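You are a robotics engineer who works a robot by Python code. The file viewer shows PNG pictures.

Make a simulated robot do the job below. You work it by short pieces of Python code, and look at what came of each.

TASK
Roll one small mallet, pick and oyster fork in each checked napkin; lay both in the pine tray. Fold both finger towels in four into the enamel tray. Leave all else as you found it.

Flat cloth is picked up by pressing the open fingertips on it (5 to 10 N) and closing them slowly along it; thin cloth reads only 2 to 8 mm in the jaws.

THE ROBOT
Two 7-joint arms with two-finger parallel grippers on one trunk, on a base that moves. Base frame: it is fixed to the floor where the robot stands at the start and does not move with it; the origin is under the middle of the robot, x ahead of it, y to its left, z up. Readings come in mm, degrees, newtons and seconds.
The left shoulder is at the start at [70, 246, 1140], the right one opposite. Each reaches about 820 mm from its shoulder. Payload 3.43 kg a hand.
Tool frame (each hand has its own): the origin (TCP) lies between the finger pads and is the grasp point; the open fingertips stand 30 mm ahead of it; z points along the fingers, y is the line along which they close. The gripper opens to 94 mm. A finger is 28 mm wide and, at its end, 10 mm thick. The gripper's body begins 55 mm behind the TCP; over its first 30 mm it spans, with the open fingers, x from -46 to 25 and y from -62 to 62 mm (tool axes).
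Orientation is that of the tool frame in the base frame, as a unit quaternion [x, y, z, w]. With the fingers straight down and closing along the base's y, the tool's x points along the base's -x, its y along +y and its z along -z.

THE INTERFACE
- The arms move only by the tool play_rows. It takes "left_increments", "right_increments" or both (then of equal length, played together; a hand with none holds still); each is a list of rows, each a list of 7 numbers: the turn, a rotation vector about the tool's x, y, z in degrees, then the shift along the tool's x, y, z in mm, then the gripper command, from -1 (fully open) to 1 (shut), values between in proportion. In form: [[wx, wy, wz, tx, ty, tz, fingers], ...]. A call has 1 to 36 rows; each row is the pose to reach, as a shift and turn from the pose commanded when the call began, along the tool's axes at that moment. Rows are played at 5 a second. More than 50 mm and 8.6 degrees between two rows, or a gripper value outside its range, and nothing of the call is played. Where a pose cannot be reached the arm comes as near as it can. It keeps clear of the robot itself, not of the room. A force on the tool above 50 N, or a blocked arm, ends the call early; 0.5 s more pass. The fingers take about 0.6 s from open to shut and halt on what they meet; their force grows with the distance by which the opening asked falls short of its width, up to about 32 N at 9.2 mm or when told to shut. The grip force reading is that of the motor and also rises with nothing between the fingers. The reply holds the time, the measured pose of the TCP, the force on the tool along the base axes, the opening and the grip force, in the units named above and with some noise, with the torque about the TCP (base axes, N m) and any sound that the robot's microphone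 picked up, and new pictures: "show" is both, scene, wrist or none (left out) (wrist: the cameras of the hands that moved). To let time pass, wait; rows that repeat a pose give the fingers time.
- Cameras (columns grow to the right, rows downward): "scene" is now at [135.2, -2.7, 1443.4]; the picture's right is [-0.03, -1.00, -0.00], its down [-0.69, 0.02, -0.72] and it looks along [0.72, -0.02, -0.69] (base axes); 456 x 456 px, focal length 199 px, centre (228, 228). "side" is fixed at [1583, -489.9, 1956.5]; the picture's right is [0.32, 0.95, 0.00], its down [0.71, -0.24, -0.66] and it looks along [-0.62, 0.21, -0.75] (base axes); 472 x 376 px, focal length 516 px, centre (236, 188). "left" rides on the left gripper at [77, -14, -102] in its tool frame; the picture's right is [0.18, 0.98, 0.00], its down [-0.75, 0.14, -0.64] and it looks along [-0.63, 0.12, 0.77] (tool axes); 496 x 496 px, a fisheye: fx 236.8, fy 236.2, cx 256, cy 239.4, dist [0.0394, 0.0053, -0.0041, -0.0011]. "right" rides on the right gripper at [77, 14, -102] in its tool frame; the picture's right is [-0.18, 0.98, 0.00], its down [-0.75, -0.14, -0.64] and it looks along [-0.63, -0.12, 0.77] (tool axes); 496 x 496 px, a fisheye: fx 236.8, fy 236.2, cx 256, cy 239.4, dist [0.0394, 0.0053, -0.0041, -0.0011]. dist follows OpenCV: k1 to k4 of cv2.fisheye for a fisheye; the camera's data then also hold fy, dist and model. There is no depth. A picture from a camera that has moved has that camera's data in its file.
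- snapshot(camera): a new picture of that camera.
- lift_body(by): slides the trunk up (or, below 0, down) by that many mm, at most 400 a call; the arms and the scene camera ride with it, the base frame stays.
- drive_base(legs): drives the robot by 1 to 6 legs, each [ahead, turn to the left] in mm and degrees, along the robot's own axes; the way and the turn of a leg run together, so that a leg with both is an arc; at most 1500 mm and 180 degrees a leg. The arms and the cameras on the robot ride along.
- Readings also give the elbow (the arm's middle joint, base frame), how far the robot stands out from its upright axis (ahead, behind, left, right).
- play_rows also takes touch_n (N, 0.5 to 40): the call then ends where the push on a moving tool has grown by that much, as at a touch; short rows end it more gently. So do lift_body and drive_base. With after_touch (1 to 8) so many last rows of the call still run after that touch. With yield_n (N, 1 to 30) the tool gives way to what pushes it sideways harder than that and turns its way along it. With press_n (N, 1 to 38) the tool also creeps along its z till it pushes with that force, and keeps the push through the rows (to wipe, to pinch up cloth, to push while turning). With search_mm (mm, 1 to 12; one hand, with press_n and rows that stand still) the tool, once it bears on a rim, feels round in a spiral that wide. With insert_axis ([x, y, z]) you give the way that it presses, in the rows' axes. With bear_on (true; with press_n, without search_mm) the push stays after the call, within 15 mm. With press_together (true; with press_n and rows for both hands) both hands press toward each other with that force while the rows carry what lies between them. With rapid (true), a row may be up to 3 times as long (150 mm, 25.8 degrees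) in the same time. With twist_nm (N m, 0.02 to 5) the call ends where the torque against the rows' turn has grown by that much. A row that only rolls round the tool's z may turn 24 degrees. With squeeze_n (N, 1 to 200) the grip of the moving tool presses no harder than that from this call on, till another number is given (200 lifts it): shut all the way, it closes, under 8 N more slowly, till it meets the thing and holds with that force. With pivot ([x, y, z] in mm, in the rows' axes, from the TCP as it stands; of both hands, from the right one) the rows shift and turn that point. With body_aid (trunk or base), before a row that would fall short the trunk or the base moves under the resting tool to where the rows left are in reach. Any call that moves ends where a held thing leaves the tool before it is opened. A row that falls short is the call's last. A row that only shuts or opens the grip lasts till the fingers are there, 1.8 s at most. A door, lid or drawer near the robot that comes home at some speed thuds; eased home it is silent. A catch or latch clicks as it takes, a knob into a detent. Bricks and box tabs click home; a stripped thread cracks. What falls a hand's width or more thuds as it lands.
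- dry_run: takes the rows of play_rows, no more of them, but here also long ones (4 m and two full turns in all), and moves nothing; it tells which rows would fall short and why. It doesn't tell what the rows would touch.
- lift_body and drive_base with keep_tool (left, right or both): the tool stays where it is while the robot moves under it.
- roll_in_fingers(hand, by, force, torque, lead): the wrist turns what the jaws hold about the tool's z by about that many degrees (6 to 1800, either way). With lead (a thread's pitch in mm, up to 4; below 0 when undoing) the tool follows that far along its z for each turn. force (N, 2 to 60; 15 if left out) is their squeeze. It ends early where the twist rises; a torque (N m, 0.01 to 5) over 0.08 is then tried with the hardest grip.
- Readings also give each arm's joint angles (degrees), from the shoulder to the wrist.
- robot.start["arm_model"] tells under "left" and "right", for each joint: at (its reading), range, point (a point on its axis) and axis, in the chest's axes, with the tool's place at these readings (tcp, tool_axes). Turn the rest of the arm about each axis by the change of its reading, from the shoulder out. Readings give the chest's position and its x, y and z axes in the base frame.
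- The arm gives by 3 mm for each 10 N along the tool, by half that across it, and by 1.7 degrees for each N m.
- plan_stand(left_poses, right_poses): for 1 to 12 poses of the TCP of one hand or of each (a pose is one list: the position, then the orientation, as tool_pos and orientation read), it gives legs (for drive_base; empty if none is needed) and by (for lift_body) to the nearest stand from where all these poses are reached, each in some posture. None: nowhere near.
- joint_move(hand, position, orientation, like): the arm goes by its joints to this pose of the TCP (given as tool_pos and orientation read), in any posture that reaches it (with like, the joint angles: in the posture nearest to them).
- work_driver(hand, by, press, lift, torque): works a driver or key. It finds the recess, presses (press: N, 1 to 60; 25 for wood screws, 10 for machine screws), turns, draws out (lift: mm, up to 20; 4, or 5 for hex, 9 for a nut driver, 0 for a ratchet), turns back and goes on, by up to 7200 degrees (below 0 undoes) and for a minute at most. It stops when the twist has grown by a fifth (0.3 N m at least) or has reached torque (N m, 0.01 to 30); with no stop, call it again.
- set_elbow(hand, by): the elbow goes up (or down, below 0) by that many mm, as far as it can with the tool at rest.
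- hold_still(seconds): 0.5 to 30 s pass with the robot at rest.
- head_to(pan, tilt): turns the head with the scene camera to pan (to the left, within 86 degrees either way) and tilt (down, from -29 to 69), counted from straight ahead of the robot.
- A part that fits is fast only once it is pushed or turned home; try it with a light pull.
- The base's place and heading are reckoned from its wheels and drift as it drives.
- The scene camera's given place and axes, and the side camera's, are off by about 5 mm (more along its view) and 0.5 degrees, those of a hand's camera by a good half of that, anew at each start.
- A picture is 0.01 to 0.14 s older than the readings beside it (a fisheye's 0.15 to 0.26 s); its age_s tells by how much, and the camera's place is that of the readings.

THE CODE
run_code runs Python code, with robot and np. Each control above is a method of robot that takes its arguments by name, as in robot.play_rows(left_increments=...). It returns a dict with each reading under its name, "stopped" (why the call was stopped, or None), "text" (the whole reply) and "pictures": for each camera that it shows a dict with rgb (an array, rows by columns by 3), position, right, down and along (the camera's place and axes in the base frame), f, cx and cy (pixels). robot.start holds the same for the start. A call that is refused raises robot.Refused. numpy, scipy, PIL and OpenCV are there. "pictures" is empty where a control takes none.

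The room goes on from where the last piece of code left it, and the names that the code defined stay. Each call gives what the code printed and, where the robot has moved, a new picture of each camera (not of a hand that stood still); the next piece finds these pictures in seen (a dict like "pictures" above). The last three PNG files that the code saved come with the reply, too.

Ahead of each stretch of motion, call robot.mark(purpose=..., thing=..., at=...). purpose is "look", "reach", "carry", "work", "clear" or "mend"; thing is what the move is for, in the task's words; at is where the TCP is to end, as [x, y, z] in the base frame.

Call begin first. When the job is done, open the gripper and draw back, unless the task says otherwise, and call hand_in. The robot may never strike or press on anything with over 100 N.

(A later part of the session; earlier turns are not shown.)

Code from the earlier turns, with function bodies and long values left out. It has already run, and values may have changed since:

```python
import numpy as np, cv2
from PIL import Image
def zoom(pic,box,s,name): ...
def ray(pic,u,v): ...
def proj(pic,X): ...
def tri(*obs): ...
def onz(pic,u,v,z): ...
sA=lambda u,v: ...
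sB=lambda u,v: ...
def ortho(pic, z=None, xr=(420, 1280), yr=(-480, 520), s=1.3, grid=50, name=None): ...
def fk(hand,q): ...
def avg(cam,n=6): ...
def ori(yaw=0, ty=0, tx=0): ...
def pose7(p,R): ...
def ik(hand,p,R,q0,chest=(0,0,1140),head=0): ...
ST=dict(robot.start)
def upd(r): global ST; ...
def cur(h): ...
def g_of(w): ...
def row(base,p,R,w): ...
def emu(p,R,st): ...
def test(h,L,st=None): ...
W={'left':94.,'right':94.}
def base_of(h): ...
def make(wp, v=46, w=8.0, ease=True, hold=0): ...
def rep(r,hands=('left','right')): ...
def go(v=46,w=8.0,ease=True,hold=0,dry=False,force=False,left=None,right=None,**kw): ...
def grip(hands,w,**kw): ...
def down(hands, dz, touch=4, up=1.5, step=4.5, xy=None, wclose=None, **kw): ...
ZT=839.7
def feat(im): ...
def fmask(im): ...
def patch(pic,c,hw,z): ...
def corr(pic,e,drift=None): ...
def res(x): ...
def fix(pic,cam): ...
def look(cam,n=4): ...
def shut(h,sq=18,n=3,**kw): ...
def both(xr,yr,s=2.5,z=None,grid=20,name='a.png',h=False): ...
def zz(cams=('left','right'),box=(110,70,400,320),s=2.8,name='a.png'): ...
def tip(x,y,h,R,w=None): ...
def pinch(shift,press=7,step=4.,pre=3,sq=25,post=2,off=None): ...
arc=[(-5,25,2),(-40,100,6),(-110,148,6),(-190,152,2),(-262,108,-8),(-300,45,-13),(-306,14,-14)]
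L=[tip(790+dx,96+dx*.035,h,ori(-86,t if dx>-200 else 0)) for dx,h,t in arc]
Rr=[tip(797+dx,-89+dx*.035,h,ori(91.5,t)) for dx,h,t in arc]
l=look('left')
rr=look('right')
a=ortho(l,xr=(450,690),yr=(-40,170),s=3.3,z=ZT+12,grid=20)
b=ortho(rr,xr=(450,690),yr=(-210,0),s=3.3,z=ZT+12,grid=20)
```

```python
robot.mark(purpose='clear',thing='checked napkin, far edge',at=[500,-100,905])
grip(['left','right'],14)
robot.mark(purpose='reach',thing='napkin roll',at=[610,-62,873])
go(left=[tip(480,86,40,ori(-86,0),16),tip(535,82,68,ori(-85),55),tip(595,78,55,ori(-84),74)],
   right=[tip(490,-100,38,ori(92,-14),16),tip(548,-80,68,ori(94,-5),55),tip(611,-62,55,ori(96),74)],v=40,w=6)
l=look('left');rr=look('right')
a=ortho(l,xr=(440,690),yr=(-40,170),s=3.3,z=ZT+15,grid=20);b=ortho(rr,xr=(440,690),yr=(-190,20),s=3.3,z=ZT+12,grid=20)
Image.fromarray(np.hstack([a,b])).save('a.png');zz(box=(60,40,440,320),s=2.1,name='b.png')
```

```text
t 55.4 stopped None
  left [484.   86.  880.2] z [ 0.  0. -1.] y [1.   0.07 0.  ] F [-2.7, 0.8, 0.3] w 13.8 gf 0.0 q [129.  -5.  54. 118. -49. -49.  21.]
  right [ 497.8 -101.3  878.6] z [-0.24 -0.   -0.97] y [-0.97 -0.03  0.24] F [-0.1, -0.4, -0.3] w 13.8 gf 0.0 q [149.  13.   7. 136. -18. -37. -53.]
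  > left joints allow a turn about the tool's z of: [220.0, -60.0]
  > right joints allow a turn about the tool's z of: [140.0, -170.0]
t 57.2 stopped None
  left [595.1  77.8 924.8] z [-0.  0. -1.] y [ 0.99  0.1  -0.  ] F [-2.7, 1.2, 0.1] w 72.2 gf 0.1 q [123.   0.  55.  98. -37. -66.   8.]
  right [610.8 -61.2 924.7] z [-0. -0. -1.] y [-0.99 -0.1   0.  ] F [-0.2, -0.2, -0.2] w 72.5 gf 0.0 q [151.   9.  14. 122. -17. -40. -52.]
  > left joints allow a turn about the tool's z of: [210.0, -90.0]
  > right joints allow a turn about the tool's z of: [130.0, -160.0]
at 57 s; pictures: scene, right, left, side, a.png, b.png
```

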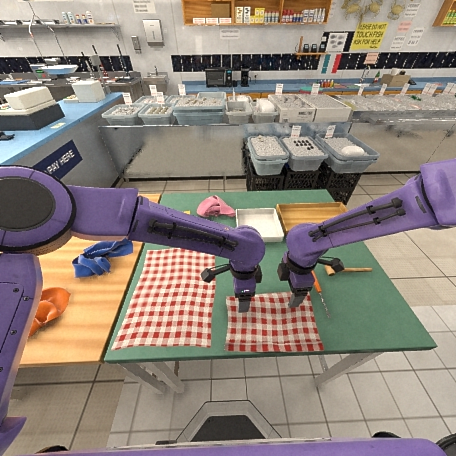

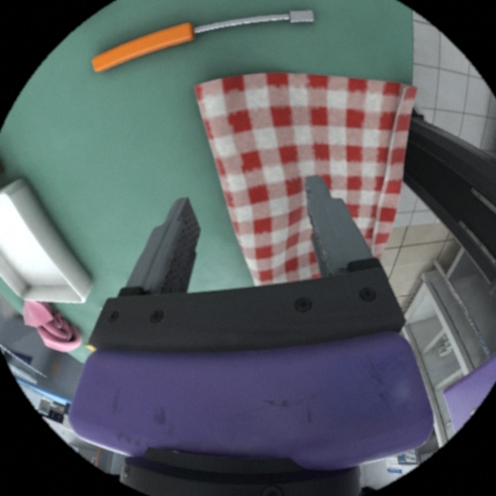

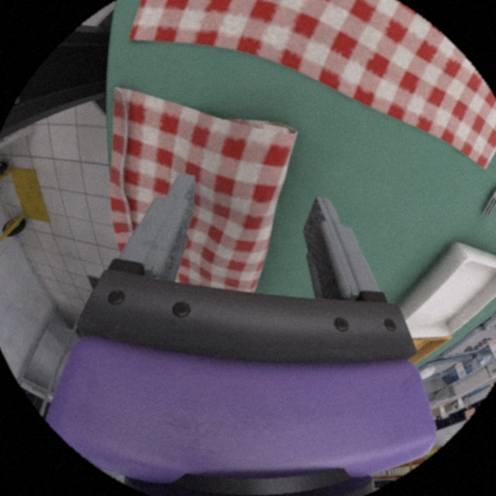

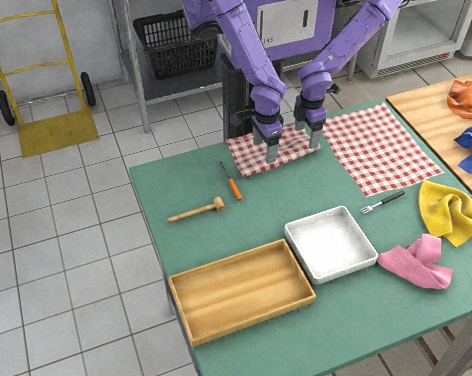

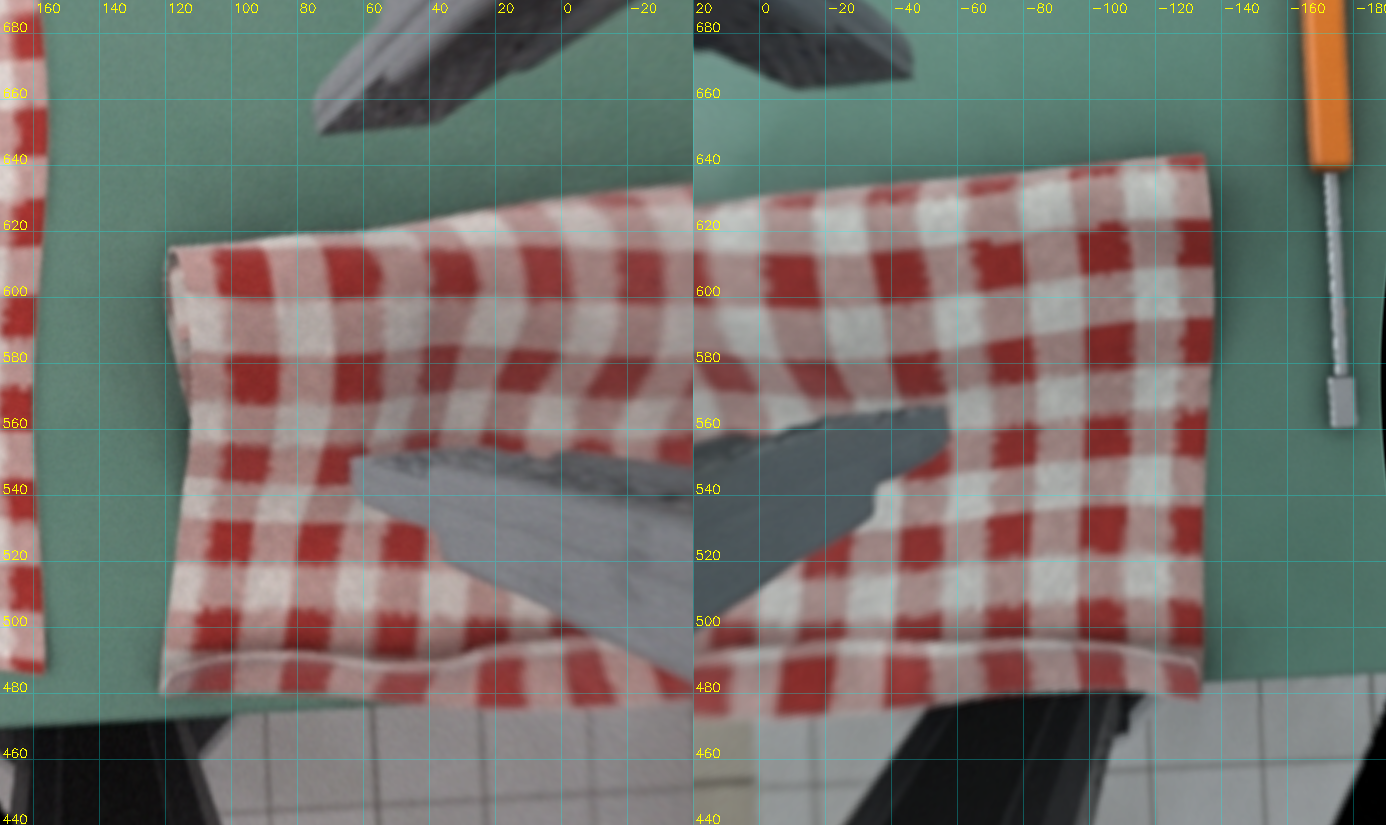

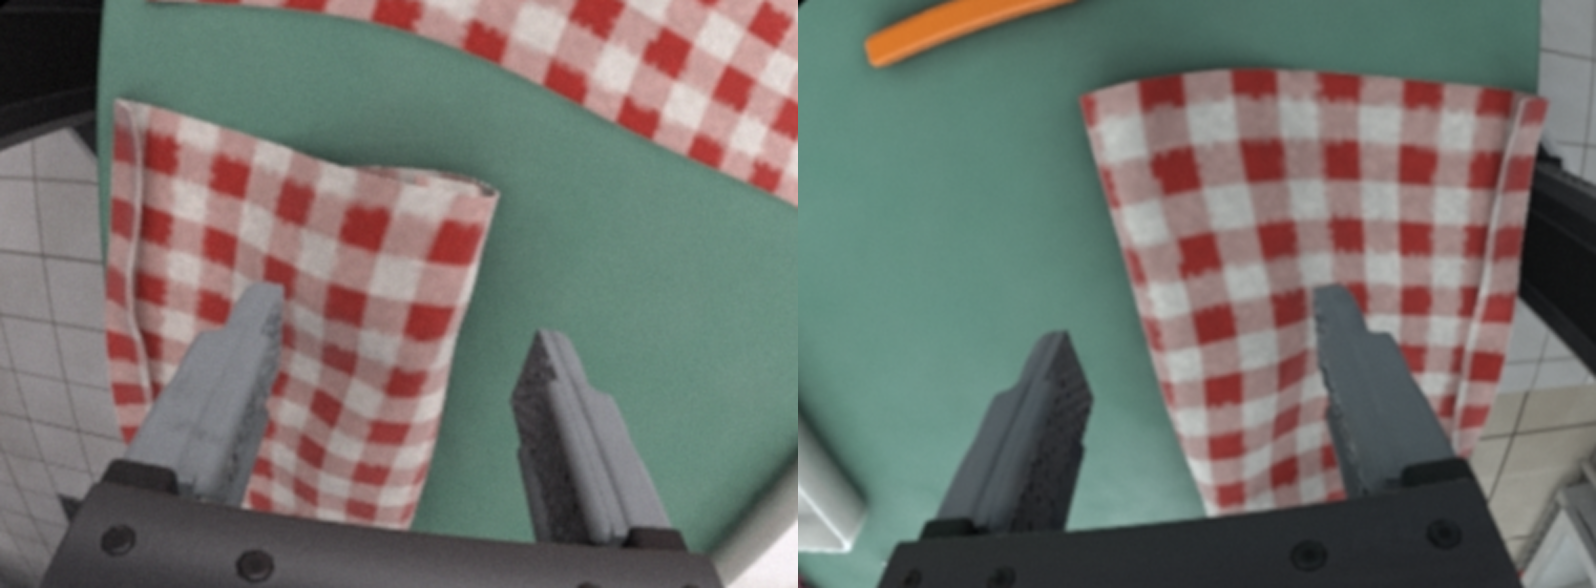

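```python
go(left=[tip(596,74,3.2,ori(-83.5),72)],right=[tip(612,-58,3.2,ori(96.5),72)],v=25,touch_n=6)
def squeeze(hs,w_to=20,sq=10,step=6,post=2):
    n=int(np.ceil((max(W[h] for h in hs)-w_to)/step));a={}
    for h in hs:
        a[h+'_increments']=[[0,0,0,0,0,0,g_of(W[h]+(w_to-W[h])*(i+1)/n)] for i in range(n)]+[[0,0,0,0,0,0,1]]*post
    r=upd(robot.play_rows(**a,squeeze_n=sq))
    for h in hs: W[h]=0
    rep(r,hs);return r
if ST['stopped'] is None:
    squeeze(['left','right'],36,10,7)
    zz(box=(60,40,440,320),s=2.1)
```

```text
t 59.8 stopped None
  left [596.3  74.1 873.1] z [-0.  0. -1.] y [ 0.99  0.11 -0.  ] F [0.4, -0.1, 0.9] w 72.2 gf 0.1 q [118.  -4.  51.  96. -43. -60.   8.]
  right [612.7 -58.1 873. ] z [ 0.  0. -1.] y [-0.99 -0.11 -0.  ] F [0.3, -0.2, 0.4] w 72.6 gf 0.0 q [142.   6.  13. 120. -22. -30. -53.]
  > left joints allow a turn about the tool's z of: [200.0, -90.0]
  > right joints allow a turn about the tool's z of: [120.0, -160.0]
t 68.5 stopped None
  left [595.7  73.6 873.7] z [-0.  0. -1.] y [ 0.99  0.11 -0.  ] F [-1.4, -0.1, 1.7] w 38.4 gf 8.5 q [118.  -4.  51.  96. -42. -60.   8.]
  right [612.6 -58.8 873.9] z [ 0.01  0.01 -1.  ] y [-0.99 -0.11 -0.01] F [2.1, -0.2, 0.6] w 24.2 gf 7.8 q [142.   6.  13. 120. -22. -30. -53.]
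  > left joints allow a turn about the tool's z of: [200.0, -90.0]
  > right joints allow a turn about the tool's z of: [120.0, -160.0]
at 69 s; pictures: scene, right, left, side, a.png
```

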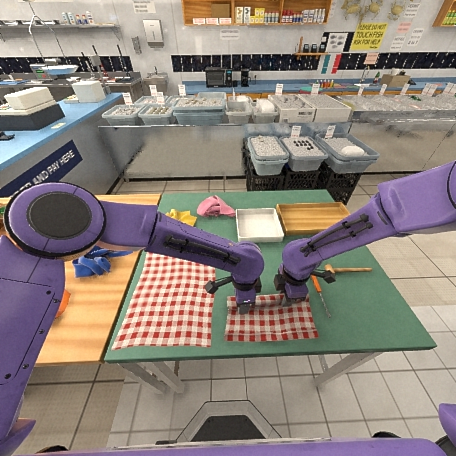

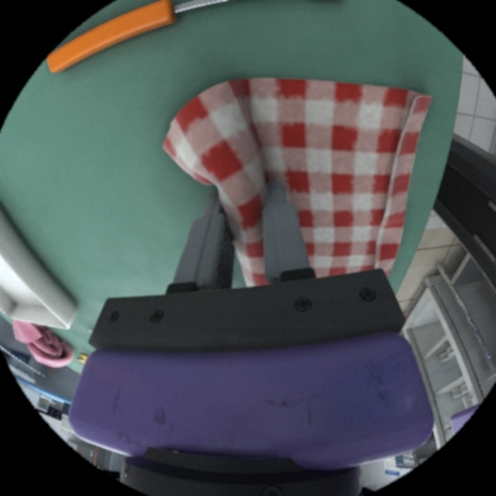

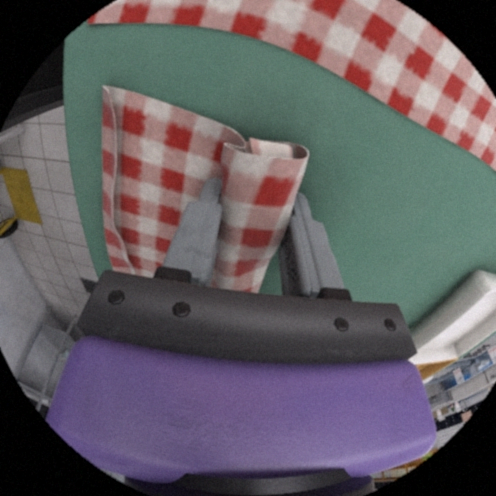

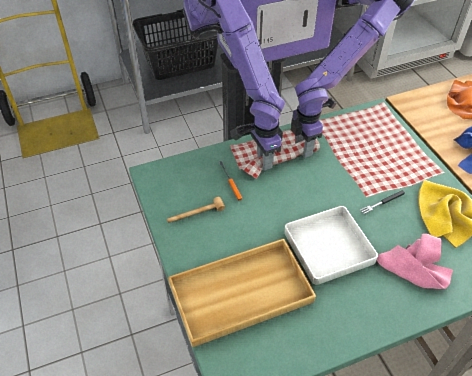

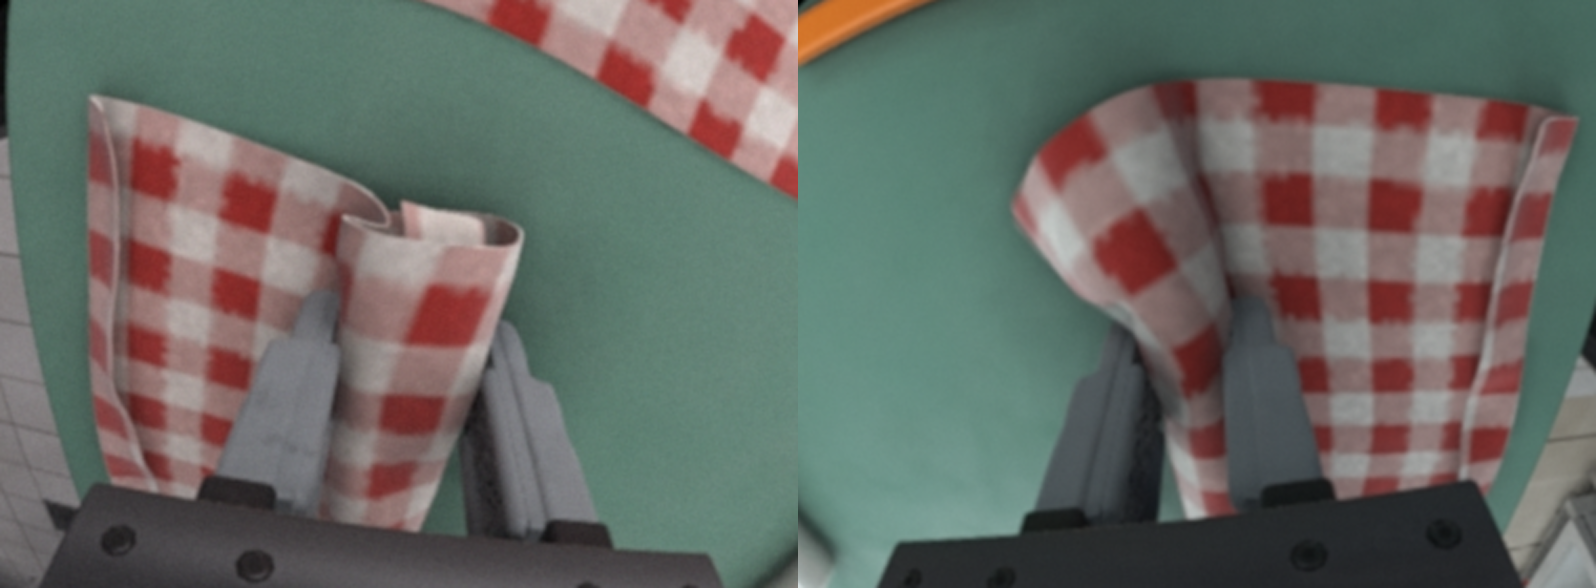

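```python
def pair(cx,h,yaw,t=0,cy=8,half=66.5):
    c,s=np.cos(np.radians(yaw)),np.sin(np.radians(yaw))
    return tip(cx-half*s,cy+half*c,h,ori(-90+yaw,t)),tip(cx+half*s,cy-half*c,h,ori(90+yaw,t))
pl,pr=cur('left')[0],cur('right')[0];half=np.linalg.norm(pl-pr)/2;print(half,np.degrees(np.arctan2(pr[0]-pl[0],pl[1]-pr[1])))
wp=[pair(606,25,7,half=half),pair(660,95,5,half=half),pair(735,135,3,half=half)]
robot.mark(purpose='work',thing='napkin roll: wind the loose end underneath',at=[612,-58,874])
go(left=[a for a,b in wp],right=[b for a,b in wp],v=30)
zoom(avg('side'),(190,90,370,240),6,'a.png');zz(box=(60,20,440,320),s=2.1,name='b.png')
```

```text
66.73718978200984 7.274098981172693
t 71.6 stopped None
  left [ 730.8   75.8 1004.3] z [ 0.  0. -1.] y [1.   0.06 0.  ] F [-0.6, 0.1, -0.5] w 38.2 gf 8.8 q [116.  -6.  58.  61. -22. -91.  -9.]
  right [ 739.   -57.3 1003. ] z [-0.01 -0.   -1.  ] y [-1.   -0.06  0.01] F [0.1, -0.2, -0.4] w 22.9 gf 8.4 q [142.  10.  18.  90.  -4. -68. -51.]
  > left joints allow a turn about the tool's z of: [200.0, -130.0]
  > right joints allow a turn about the tool's z of: [130.0, -190.0]
at 73 s; pictures: scene, right, left, side, a.png, b.png
```

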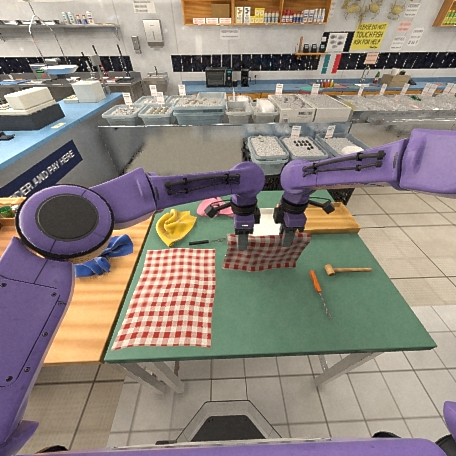

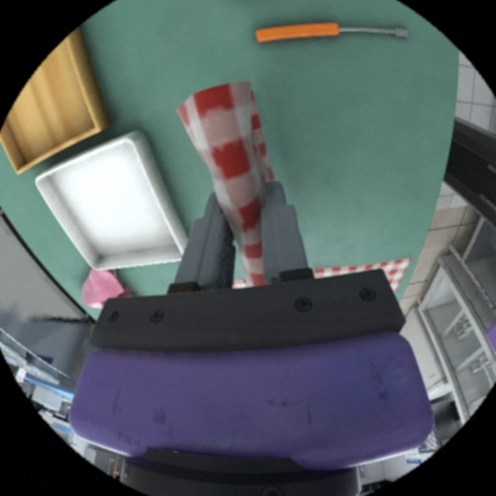

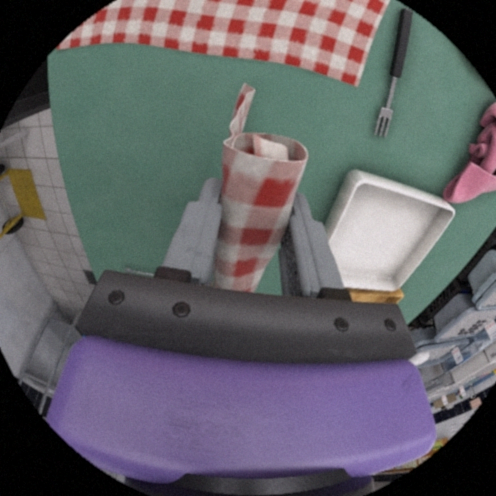

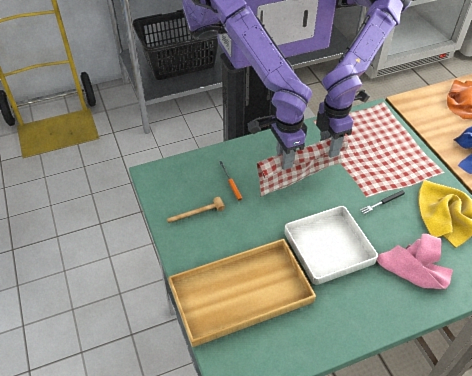

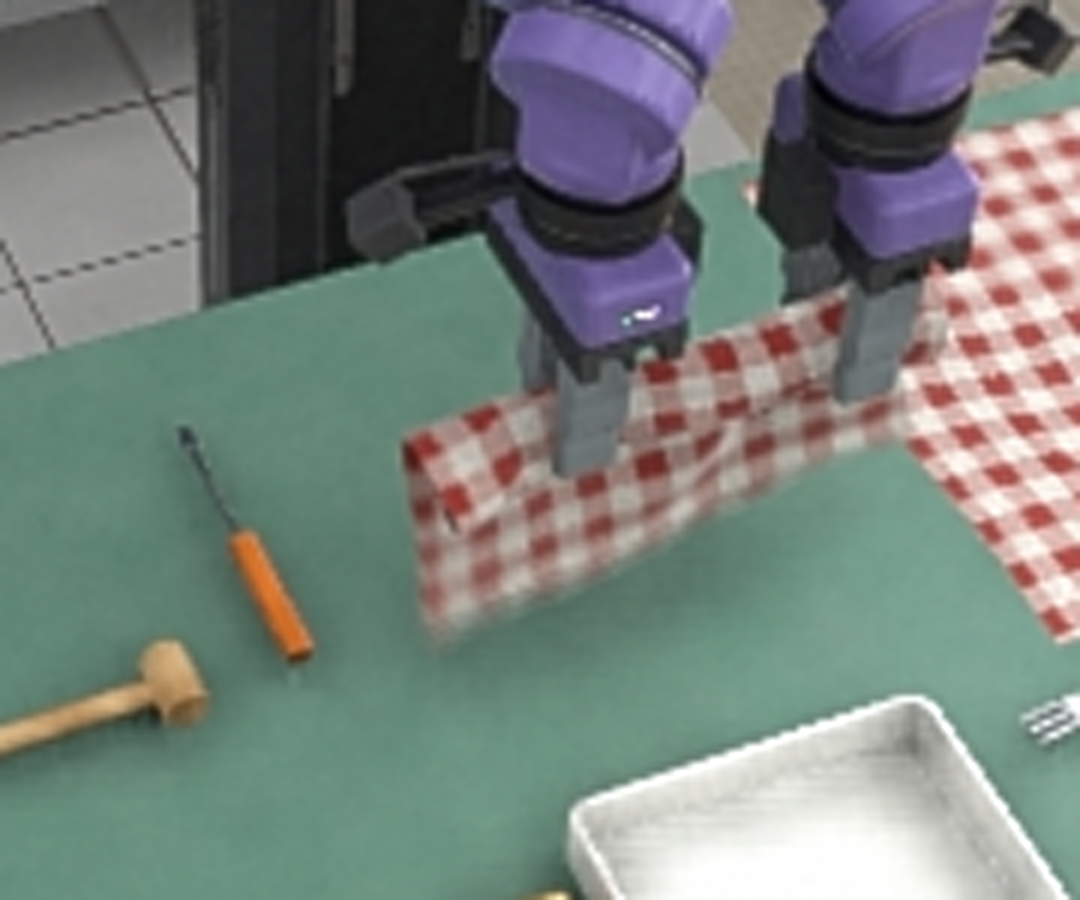

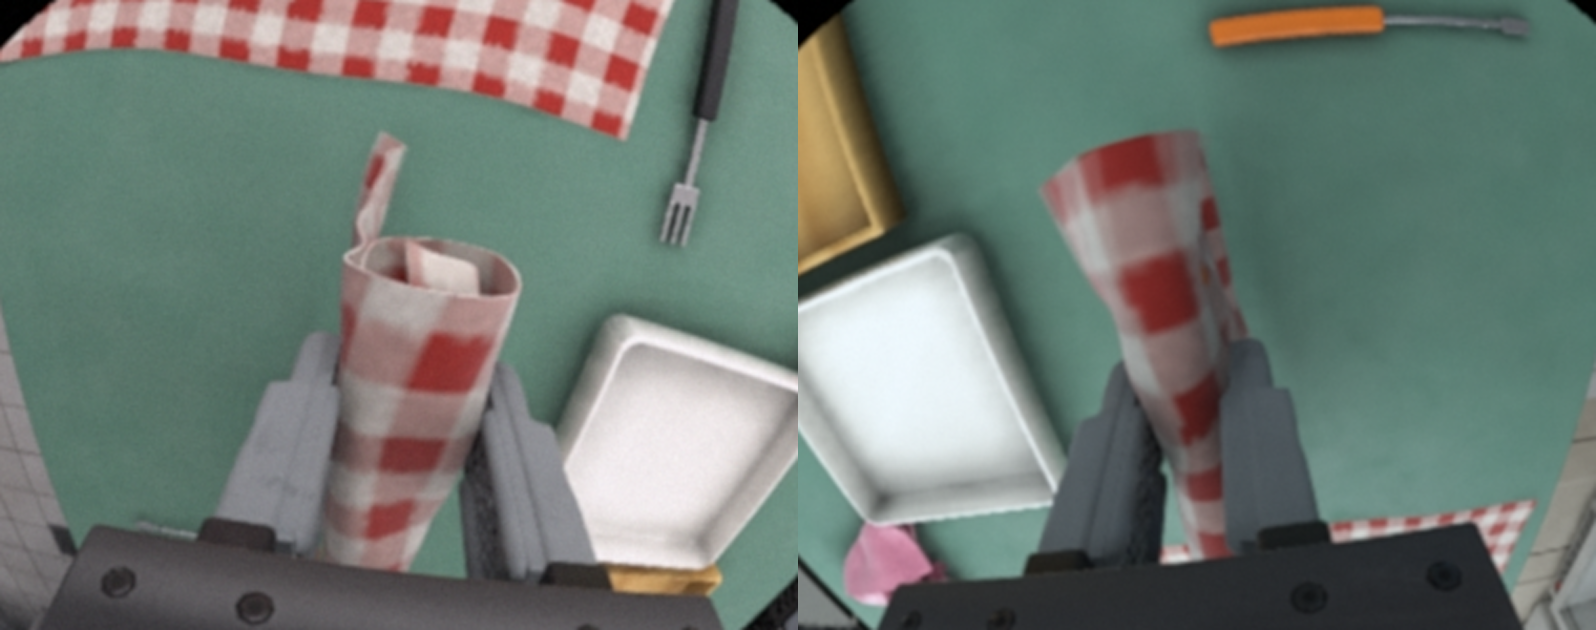

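```python
wp=[pair(715,108,2.5,half=half),pair(672,62,2.2,half=half),pair(625,22,2.2,half=half),pair(598,5.5,2.2,half=half)]
go(left=[a for a,b in wp],right=[b for a,b in wp],v=26)
zoom(avg('side'),(190,90,370,240),6,'a.png');zz(box=(60,20,440,320),s=2.1,name='b.png')
l=look('left');rr=look('right')
a=ortho(l,xr=(540,760),yr=(-40,170),s=3.3,z=ZT+2,grid=20);b=ortho(rr,xr=(540,760),yr=(-190,20),s=3.3,z=ZT+2,grid=20)
Image.fromarray(np.hstack([a,b])).save('c.png')
```

```text
t 78.2 stopped None
  left [595.3  74.5 875.5] z [ 0.  0. -1.] y [1.   0.03 0.  ] F [-1.5, -0.1, 2.0] w 38.2 gf 8.0 q [118.  -3.  51.  96. -43. -60.   4.]
  right [601.6 -58.5 875.6] z [ 0.01  0.   -1.  ] y [-1.   -0.04 -0.01] F [2.8, 0.3, 0.5] w 23.2 gf 8.9 q [144.   5.  12. 123. -20. -28. -50.]
  > left joints allow a turn about the tool's z of: [200.0, -90.0]
  > right joints allow a turn about the tool's z of: [120.0, -170.0]
at 81 s; pictures: scene, right, left, side, a.png, b.png, c.png
```

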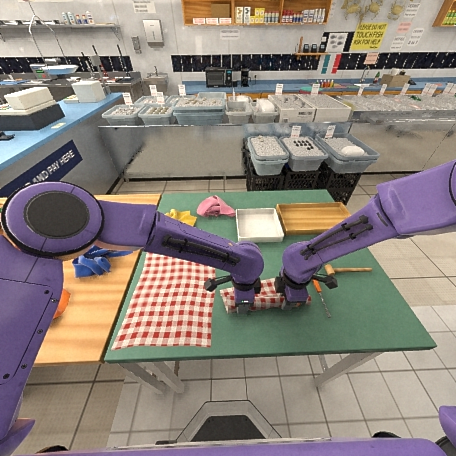

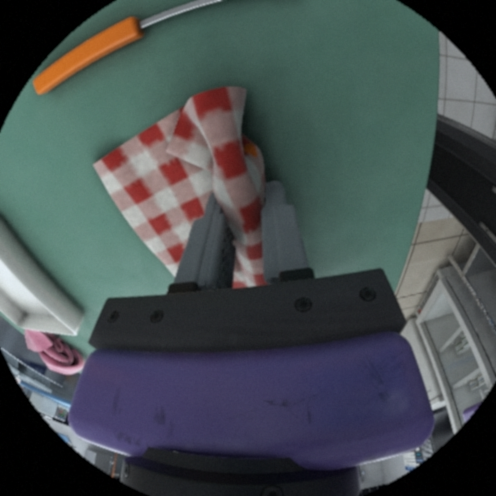

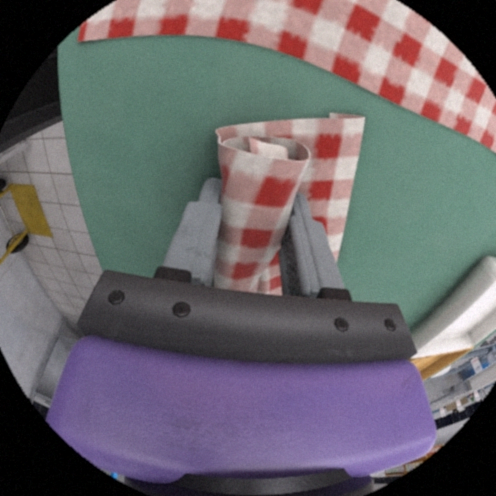

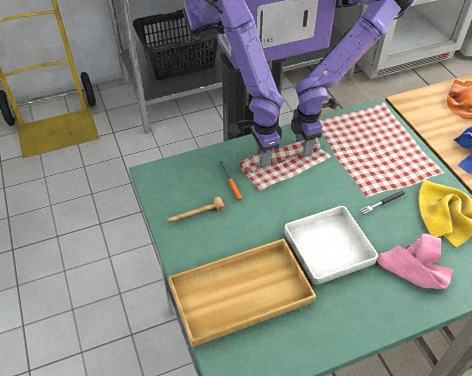

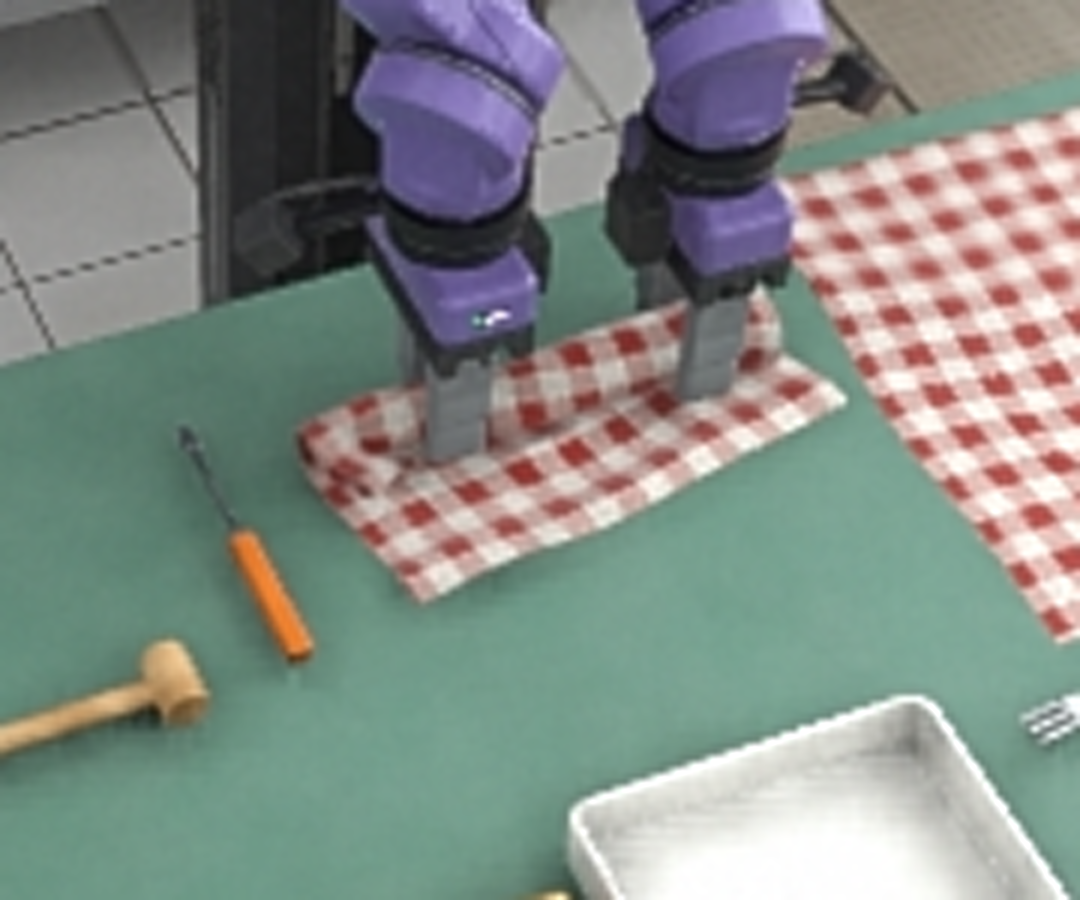

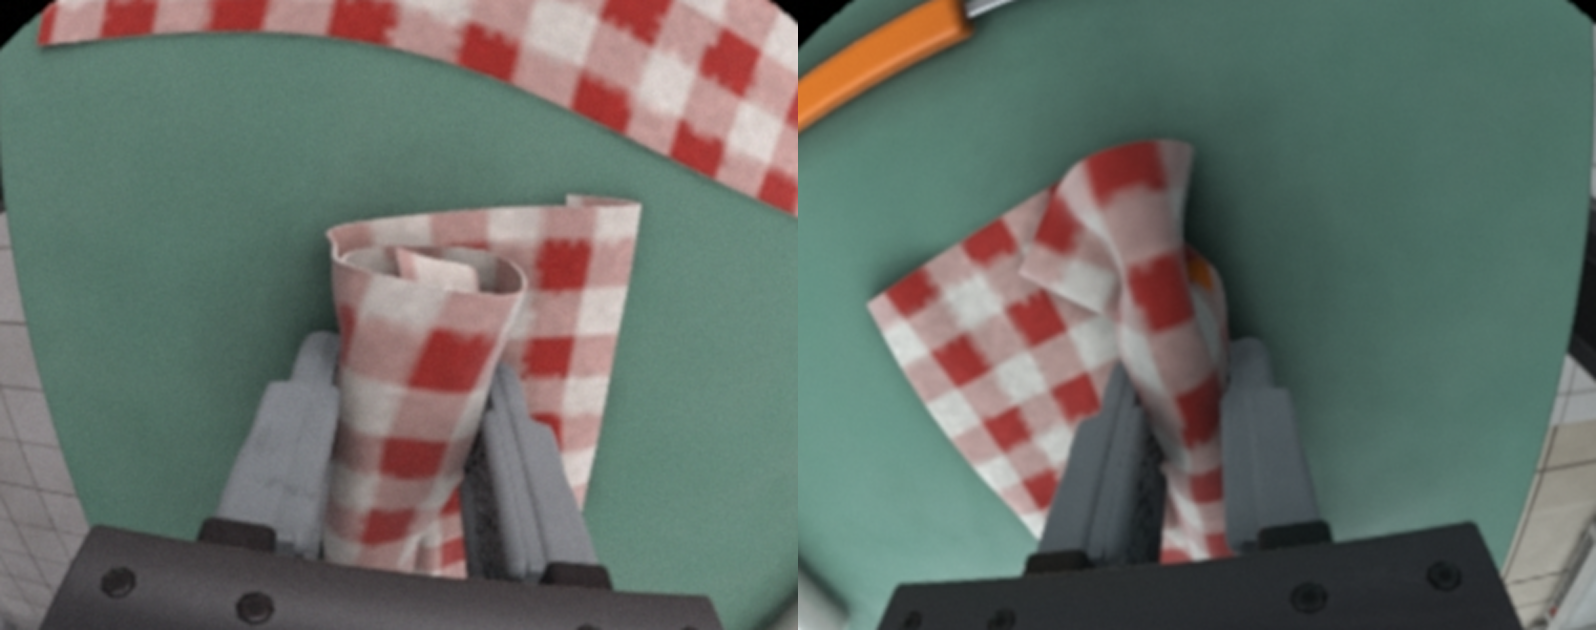

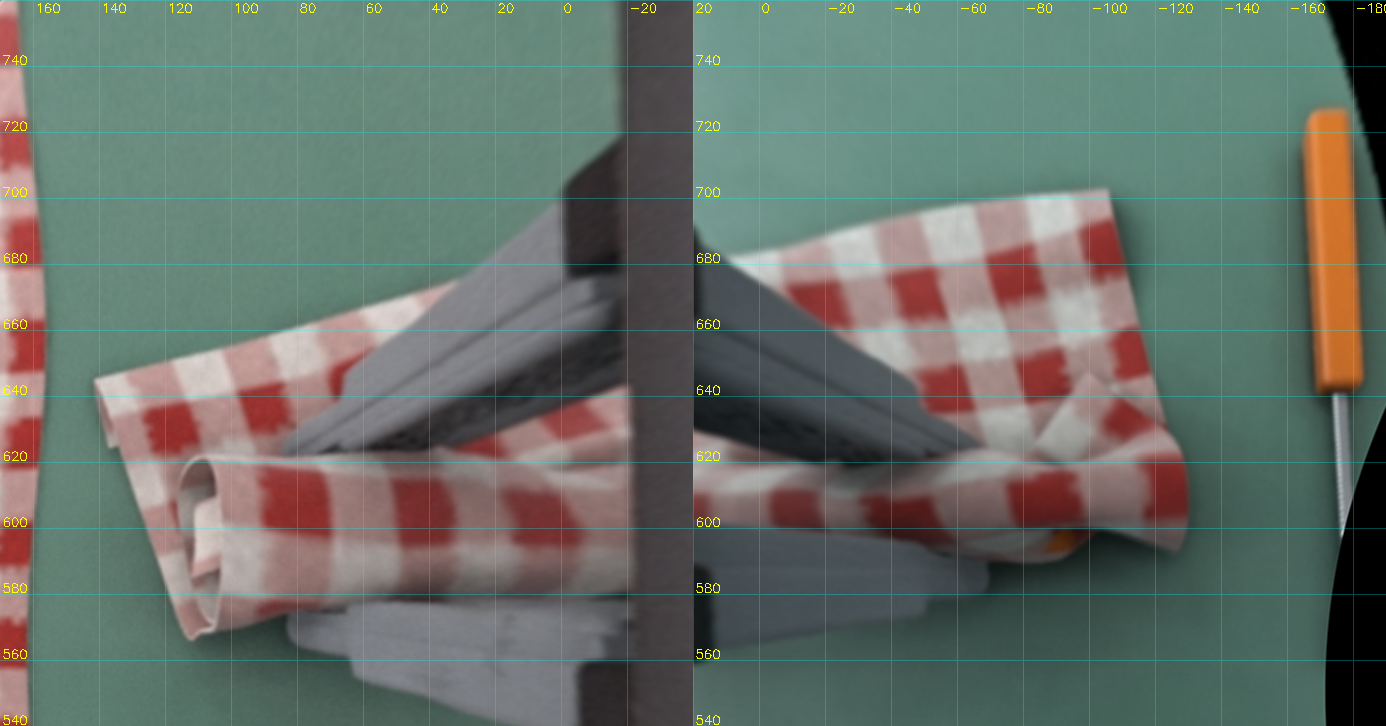

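```python
robot.mark(purpose='clear',thing='napkin roll',at=[602,-58,910])
r=upd(robot.play_rows(left_increments=[[0,0,0,0,0,0,g_of(52)]],right_increments=[[0,0,0,0,0,0,g_of(46)]],squeeze_n=200));W.update(left=52,right=46)
robot.mark(purpose='reach',thing='checked napkin, loose end',at=[678,-75,874])
go(left=[tip(596,73,38,ori(-87),52),tip(625,62,52,ori(-80),38),tip(651,54,38,ori(-76),27)],
   right=[tip(602,-59,38,ori(93),46),tip(645,-68,52,ori(96),36),tip(679,-77,38,ori(98),30)],v=30)
l=look('left');rr=look('right')
a=ortho(l,xr=(540,760),yr=(-40,170),s=3.3,z=ZT+2,grid=20);b=ortho(rr,xr=(540,760),yr=(-190,20),s=3.3,z=ZT+2,grid=20)
Image.fromarray(np.hstack([a,b])).save('c.png');zz(box=(60,20,440,320),s=2.1,name='b.png')
```

```text
t 83.8 stopped None
  left [650.8  53.7 907.2] z [-0. -0. -1.] y [ 0.97  0.24 -0.  ] F [0.4, -0.1, -0.4] w 25.9 gf 0.1 q [117.  -7.  52.  81. -32. -70.   8.]
  right [679.6 -77.2 907.5] z [-0.01  0.   -1.  ] y [-0.99 -0.14  0.01] F [0.1, 0.2, 0.3] w 30.2 gf 0.1 q [140.  12.  14. 106. -17. -46. -57.]
  > left joints allow a turn about the tool's z of: [210.0, -80.0]
  > right joints allow a turn about the tool's z of: [140.0, -150.0]
at 84 s; pictures: scene, right, left, side, c.png, b.png
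```

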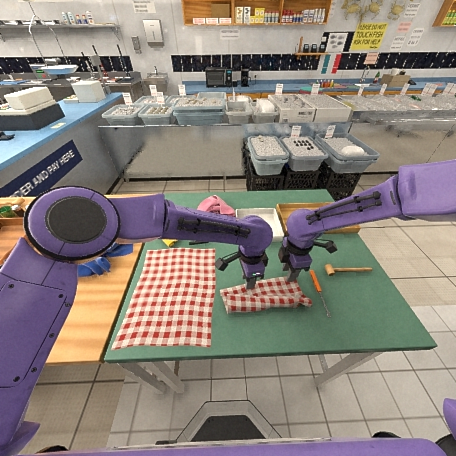

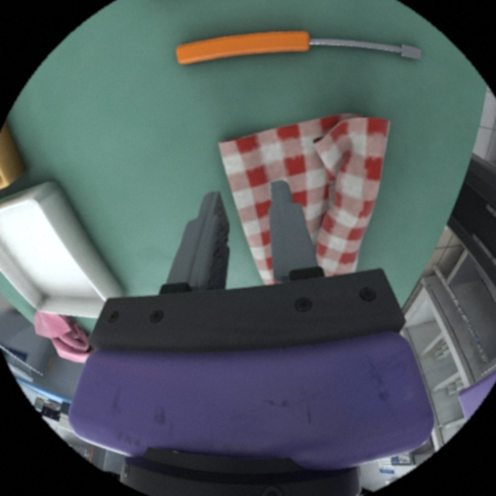

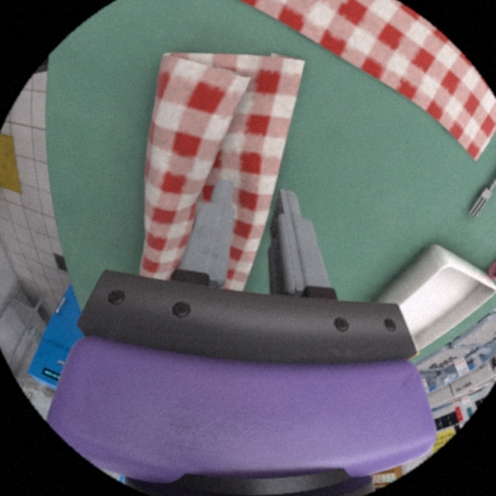

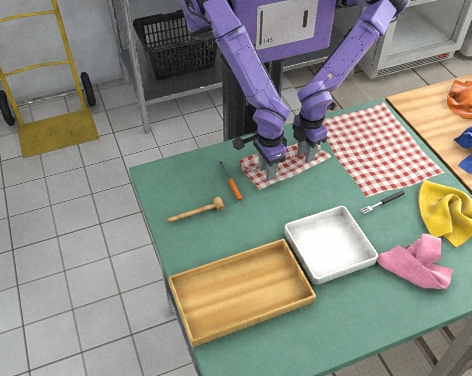

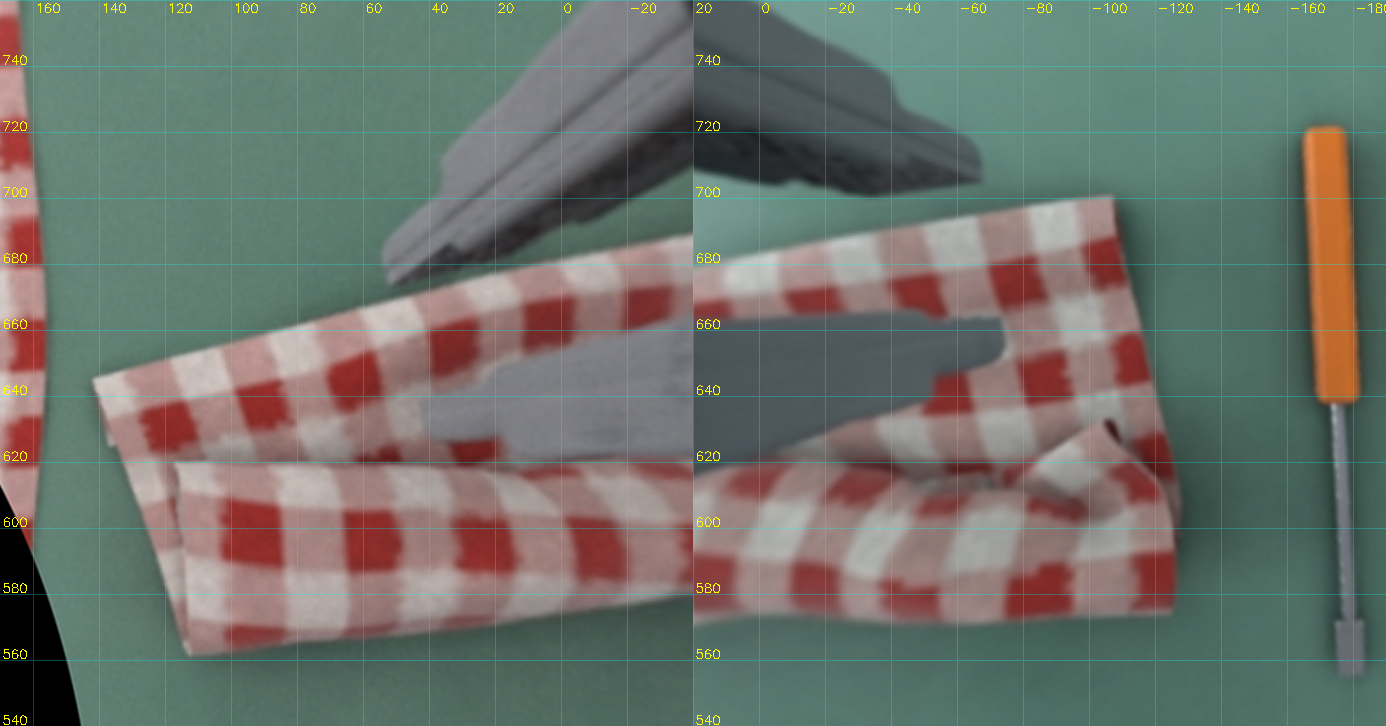

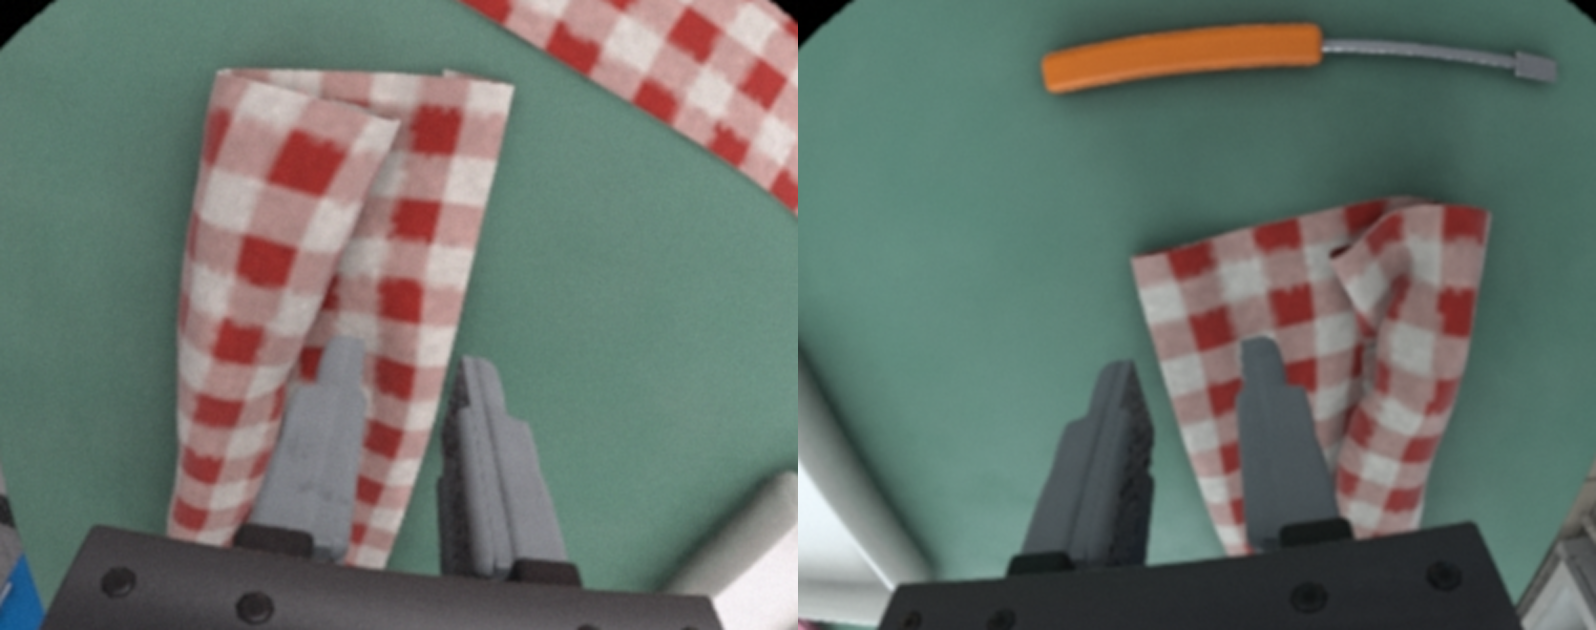

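```python
go(left=[tip(648,53.5,6,ori(-76),27)],right=[tip(676,-77,6,ori(98),30)],v=25)
robot.mark(purpose='work',thing='checked napkin: pinch the loose end',at=[668,-78,871])
r=pinch({'left':(-4,-1),'right':(-7,-1)},post=1)
zz(box=(60,20,440,320),s=2.1,name='b.png')
```

```text
t 84.7 stopped None
  left [648.1  53.5 876.6] z [ 0.01  0.   -1.  ] y [0.97 0.25 0.01] F [0.2, -0.5, 0.1] w 25.9 gf 0.0 q [114.  -9.  50.  81. -35. -65.   8.]
  right [675.4 -76.4 875.5] z [ 0.   -0.01 -1.  ] y [-0.99 -0.14 -0.  ] F [0.3, -0.2, 0.3] w 30.2 gf 0.2 q [136.  10.  13. 106. -20. -40. -57.]
  > left joints allow a turn about the tool's z of: [200.0, -80.0]
  > right joints allow a turn about the tool's z of: [140.0, -150.0]
t 89.0 stopped stopped in row 10 (left hand): the held thing left the tool; the commanded pose is now the measured one
  left [646.1  52.5 871.6] z [ 0.01 -0.   -1.  ] y [0.97 0.25 0.01] F [0.2, 0.1, 0.7] w 4.0 gf 0.5 q [114.  -9.  49.  81. -36. -64.   8.]
  right [670.7 -77.2 871.3] z [ 0.01  0.   -1.  ] y [-0.99 -0.14 -0.01] F [-0.1, 0.2, 3.4] w 3.5 gf 0.0 q [136.  10.  12. 108. -20. -38. -58.]
  > left joints allow a turn about the tool's z of: [200.0, -70.0]
  > right joints allow a turn about the tool's z of: [150.0, -150.0]
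  > stopped in row 10 (left hand): the held thing left the tool; the commanded pose is now the measured one
at 89 s; pictures: scene, right, left, side, b.png
```

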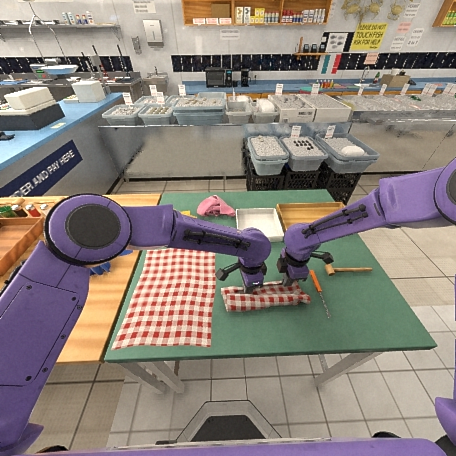

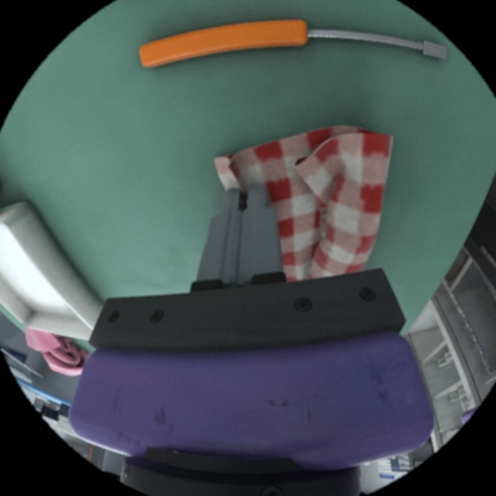

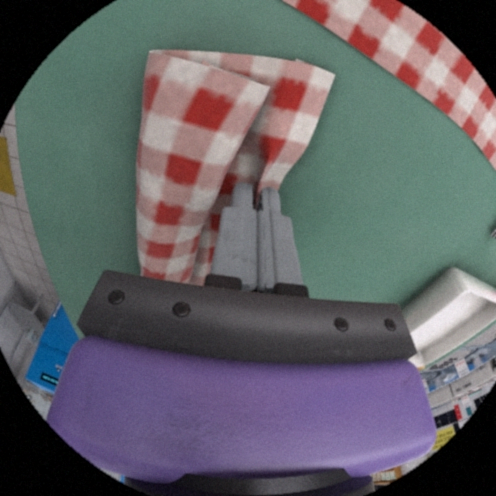

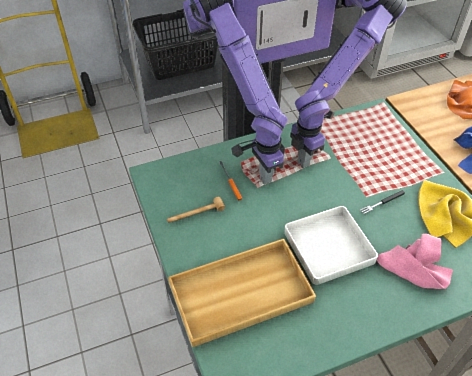

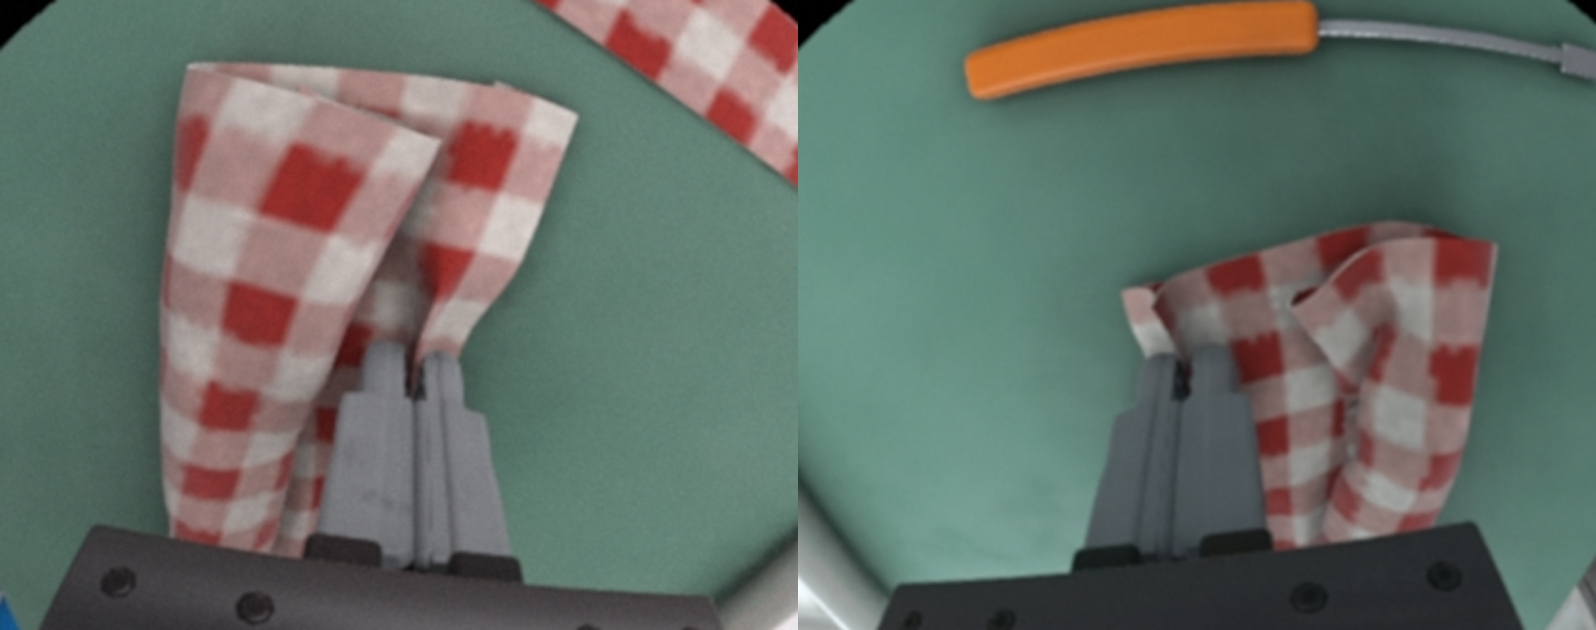

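```python
r=shut(['left','right'],sq=25,n=1)
zz(box=(60,20,440,320),s=2.1,name='b.png')
```

```text
t 89.6 stopped None
  left [646.   52.6 871.6] z [ 0.01 -0.   -1.  ] y [0.97 0.25 0.01] F [0.7, -0.5, 1.9] w 1.8 gf 31.0 q [114.  -9.  49.  81. -36. -64.   8.]
  right [671.1 -76.9 871.3] z [ 0.01  0.   -1.  ] y [-0.99 -0.14 -0.01] F [-0.4, -0.1, 3.1] w 1.8 gf 31.8 q [136.  10.  12. 108. -20. -38. -58.]
  > left joints allow a turn about the tool's z of: [200.0, -70.0]
  > right joints allow a turn about the tool's z of: [150.0, -150.0]
at 90 s; pictures: scene, side, b.png
```

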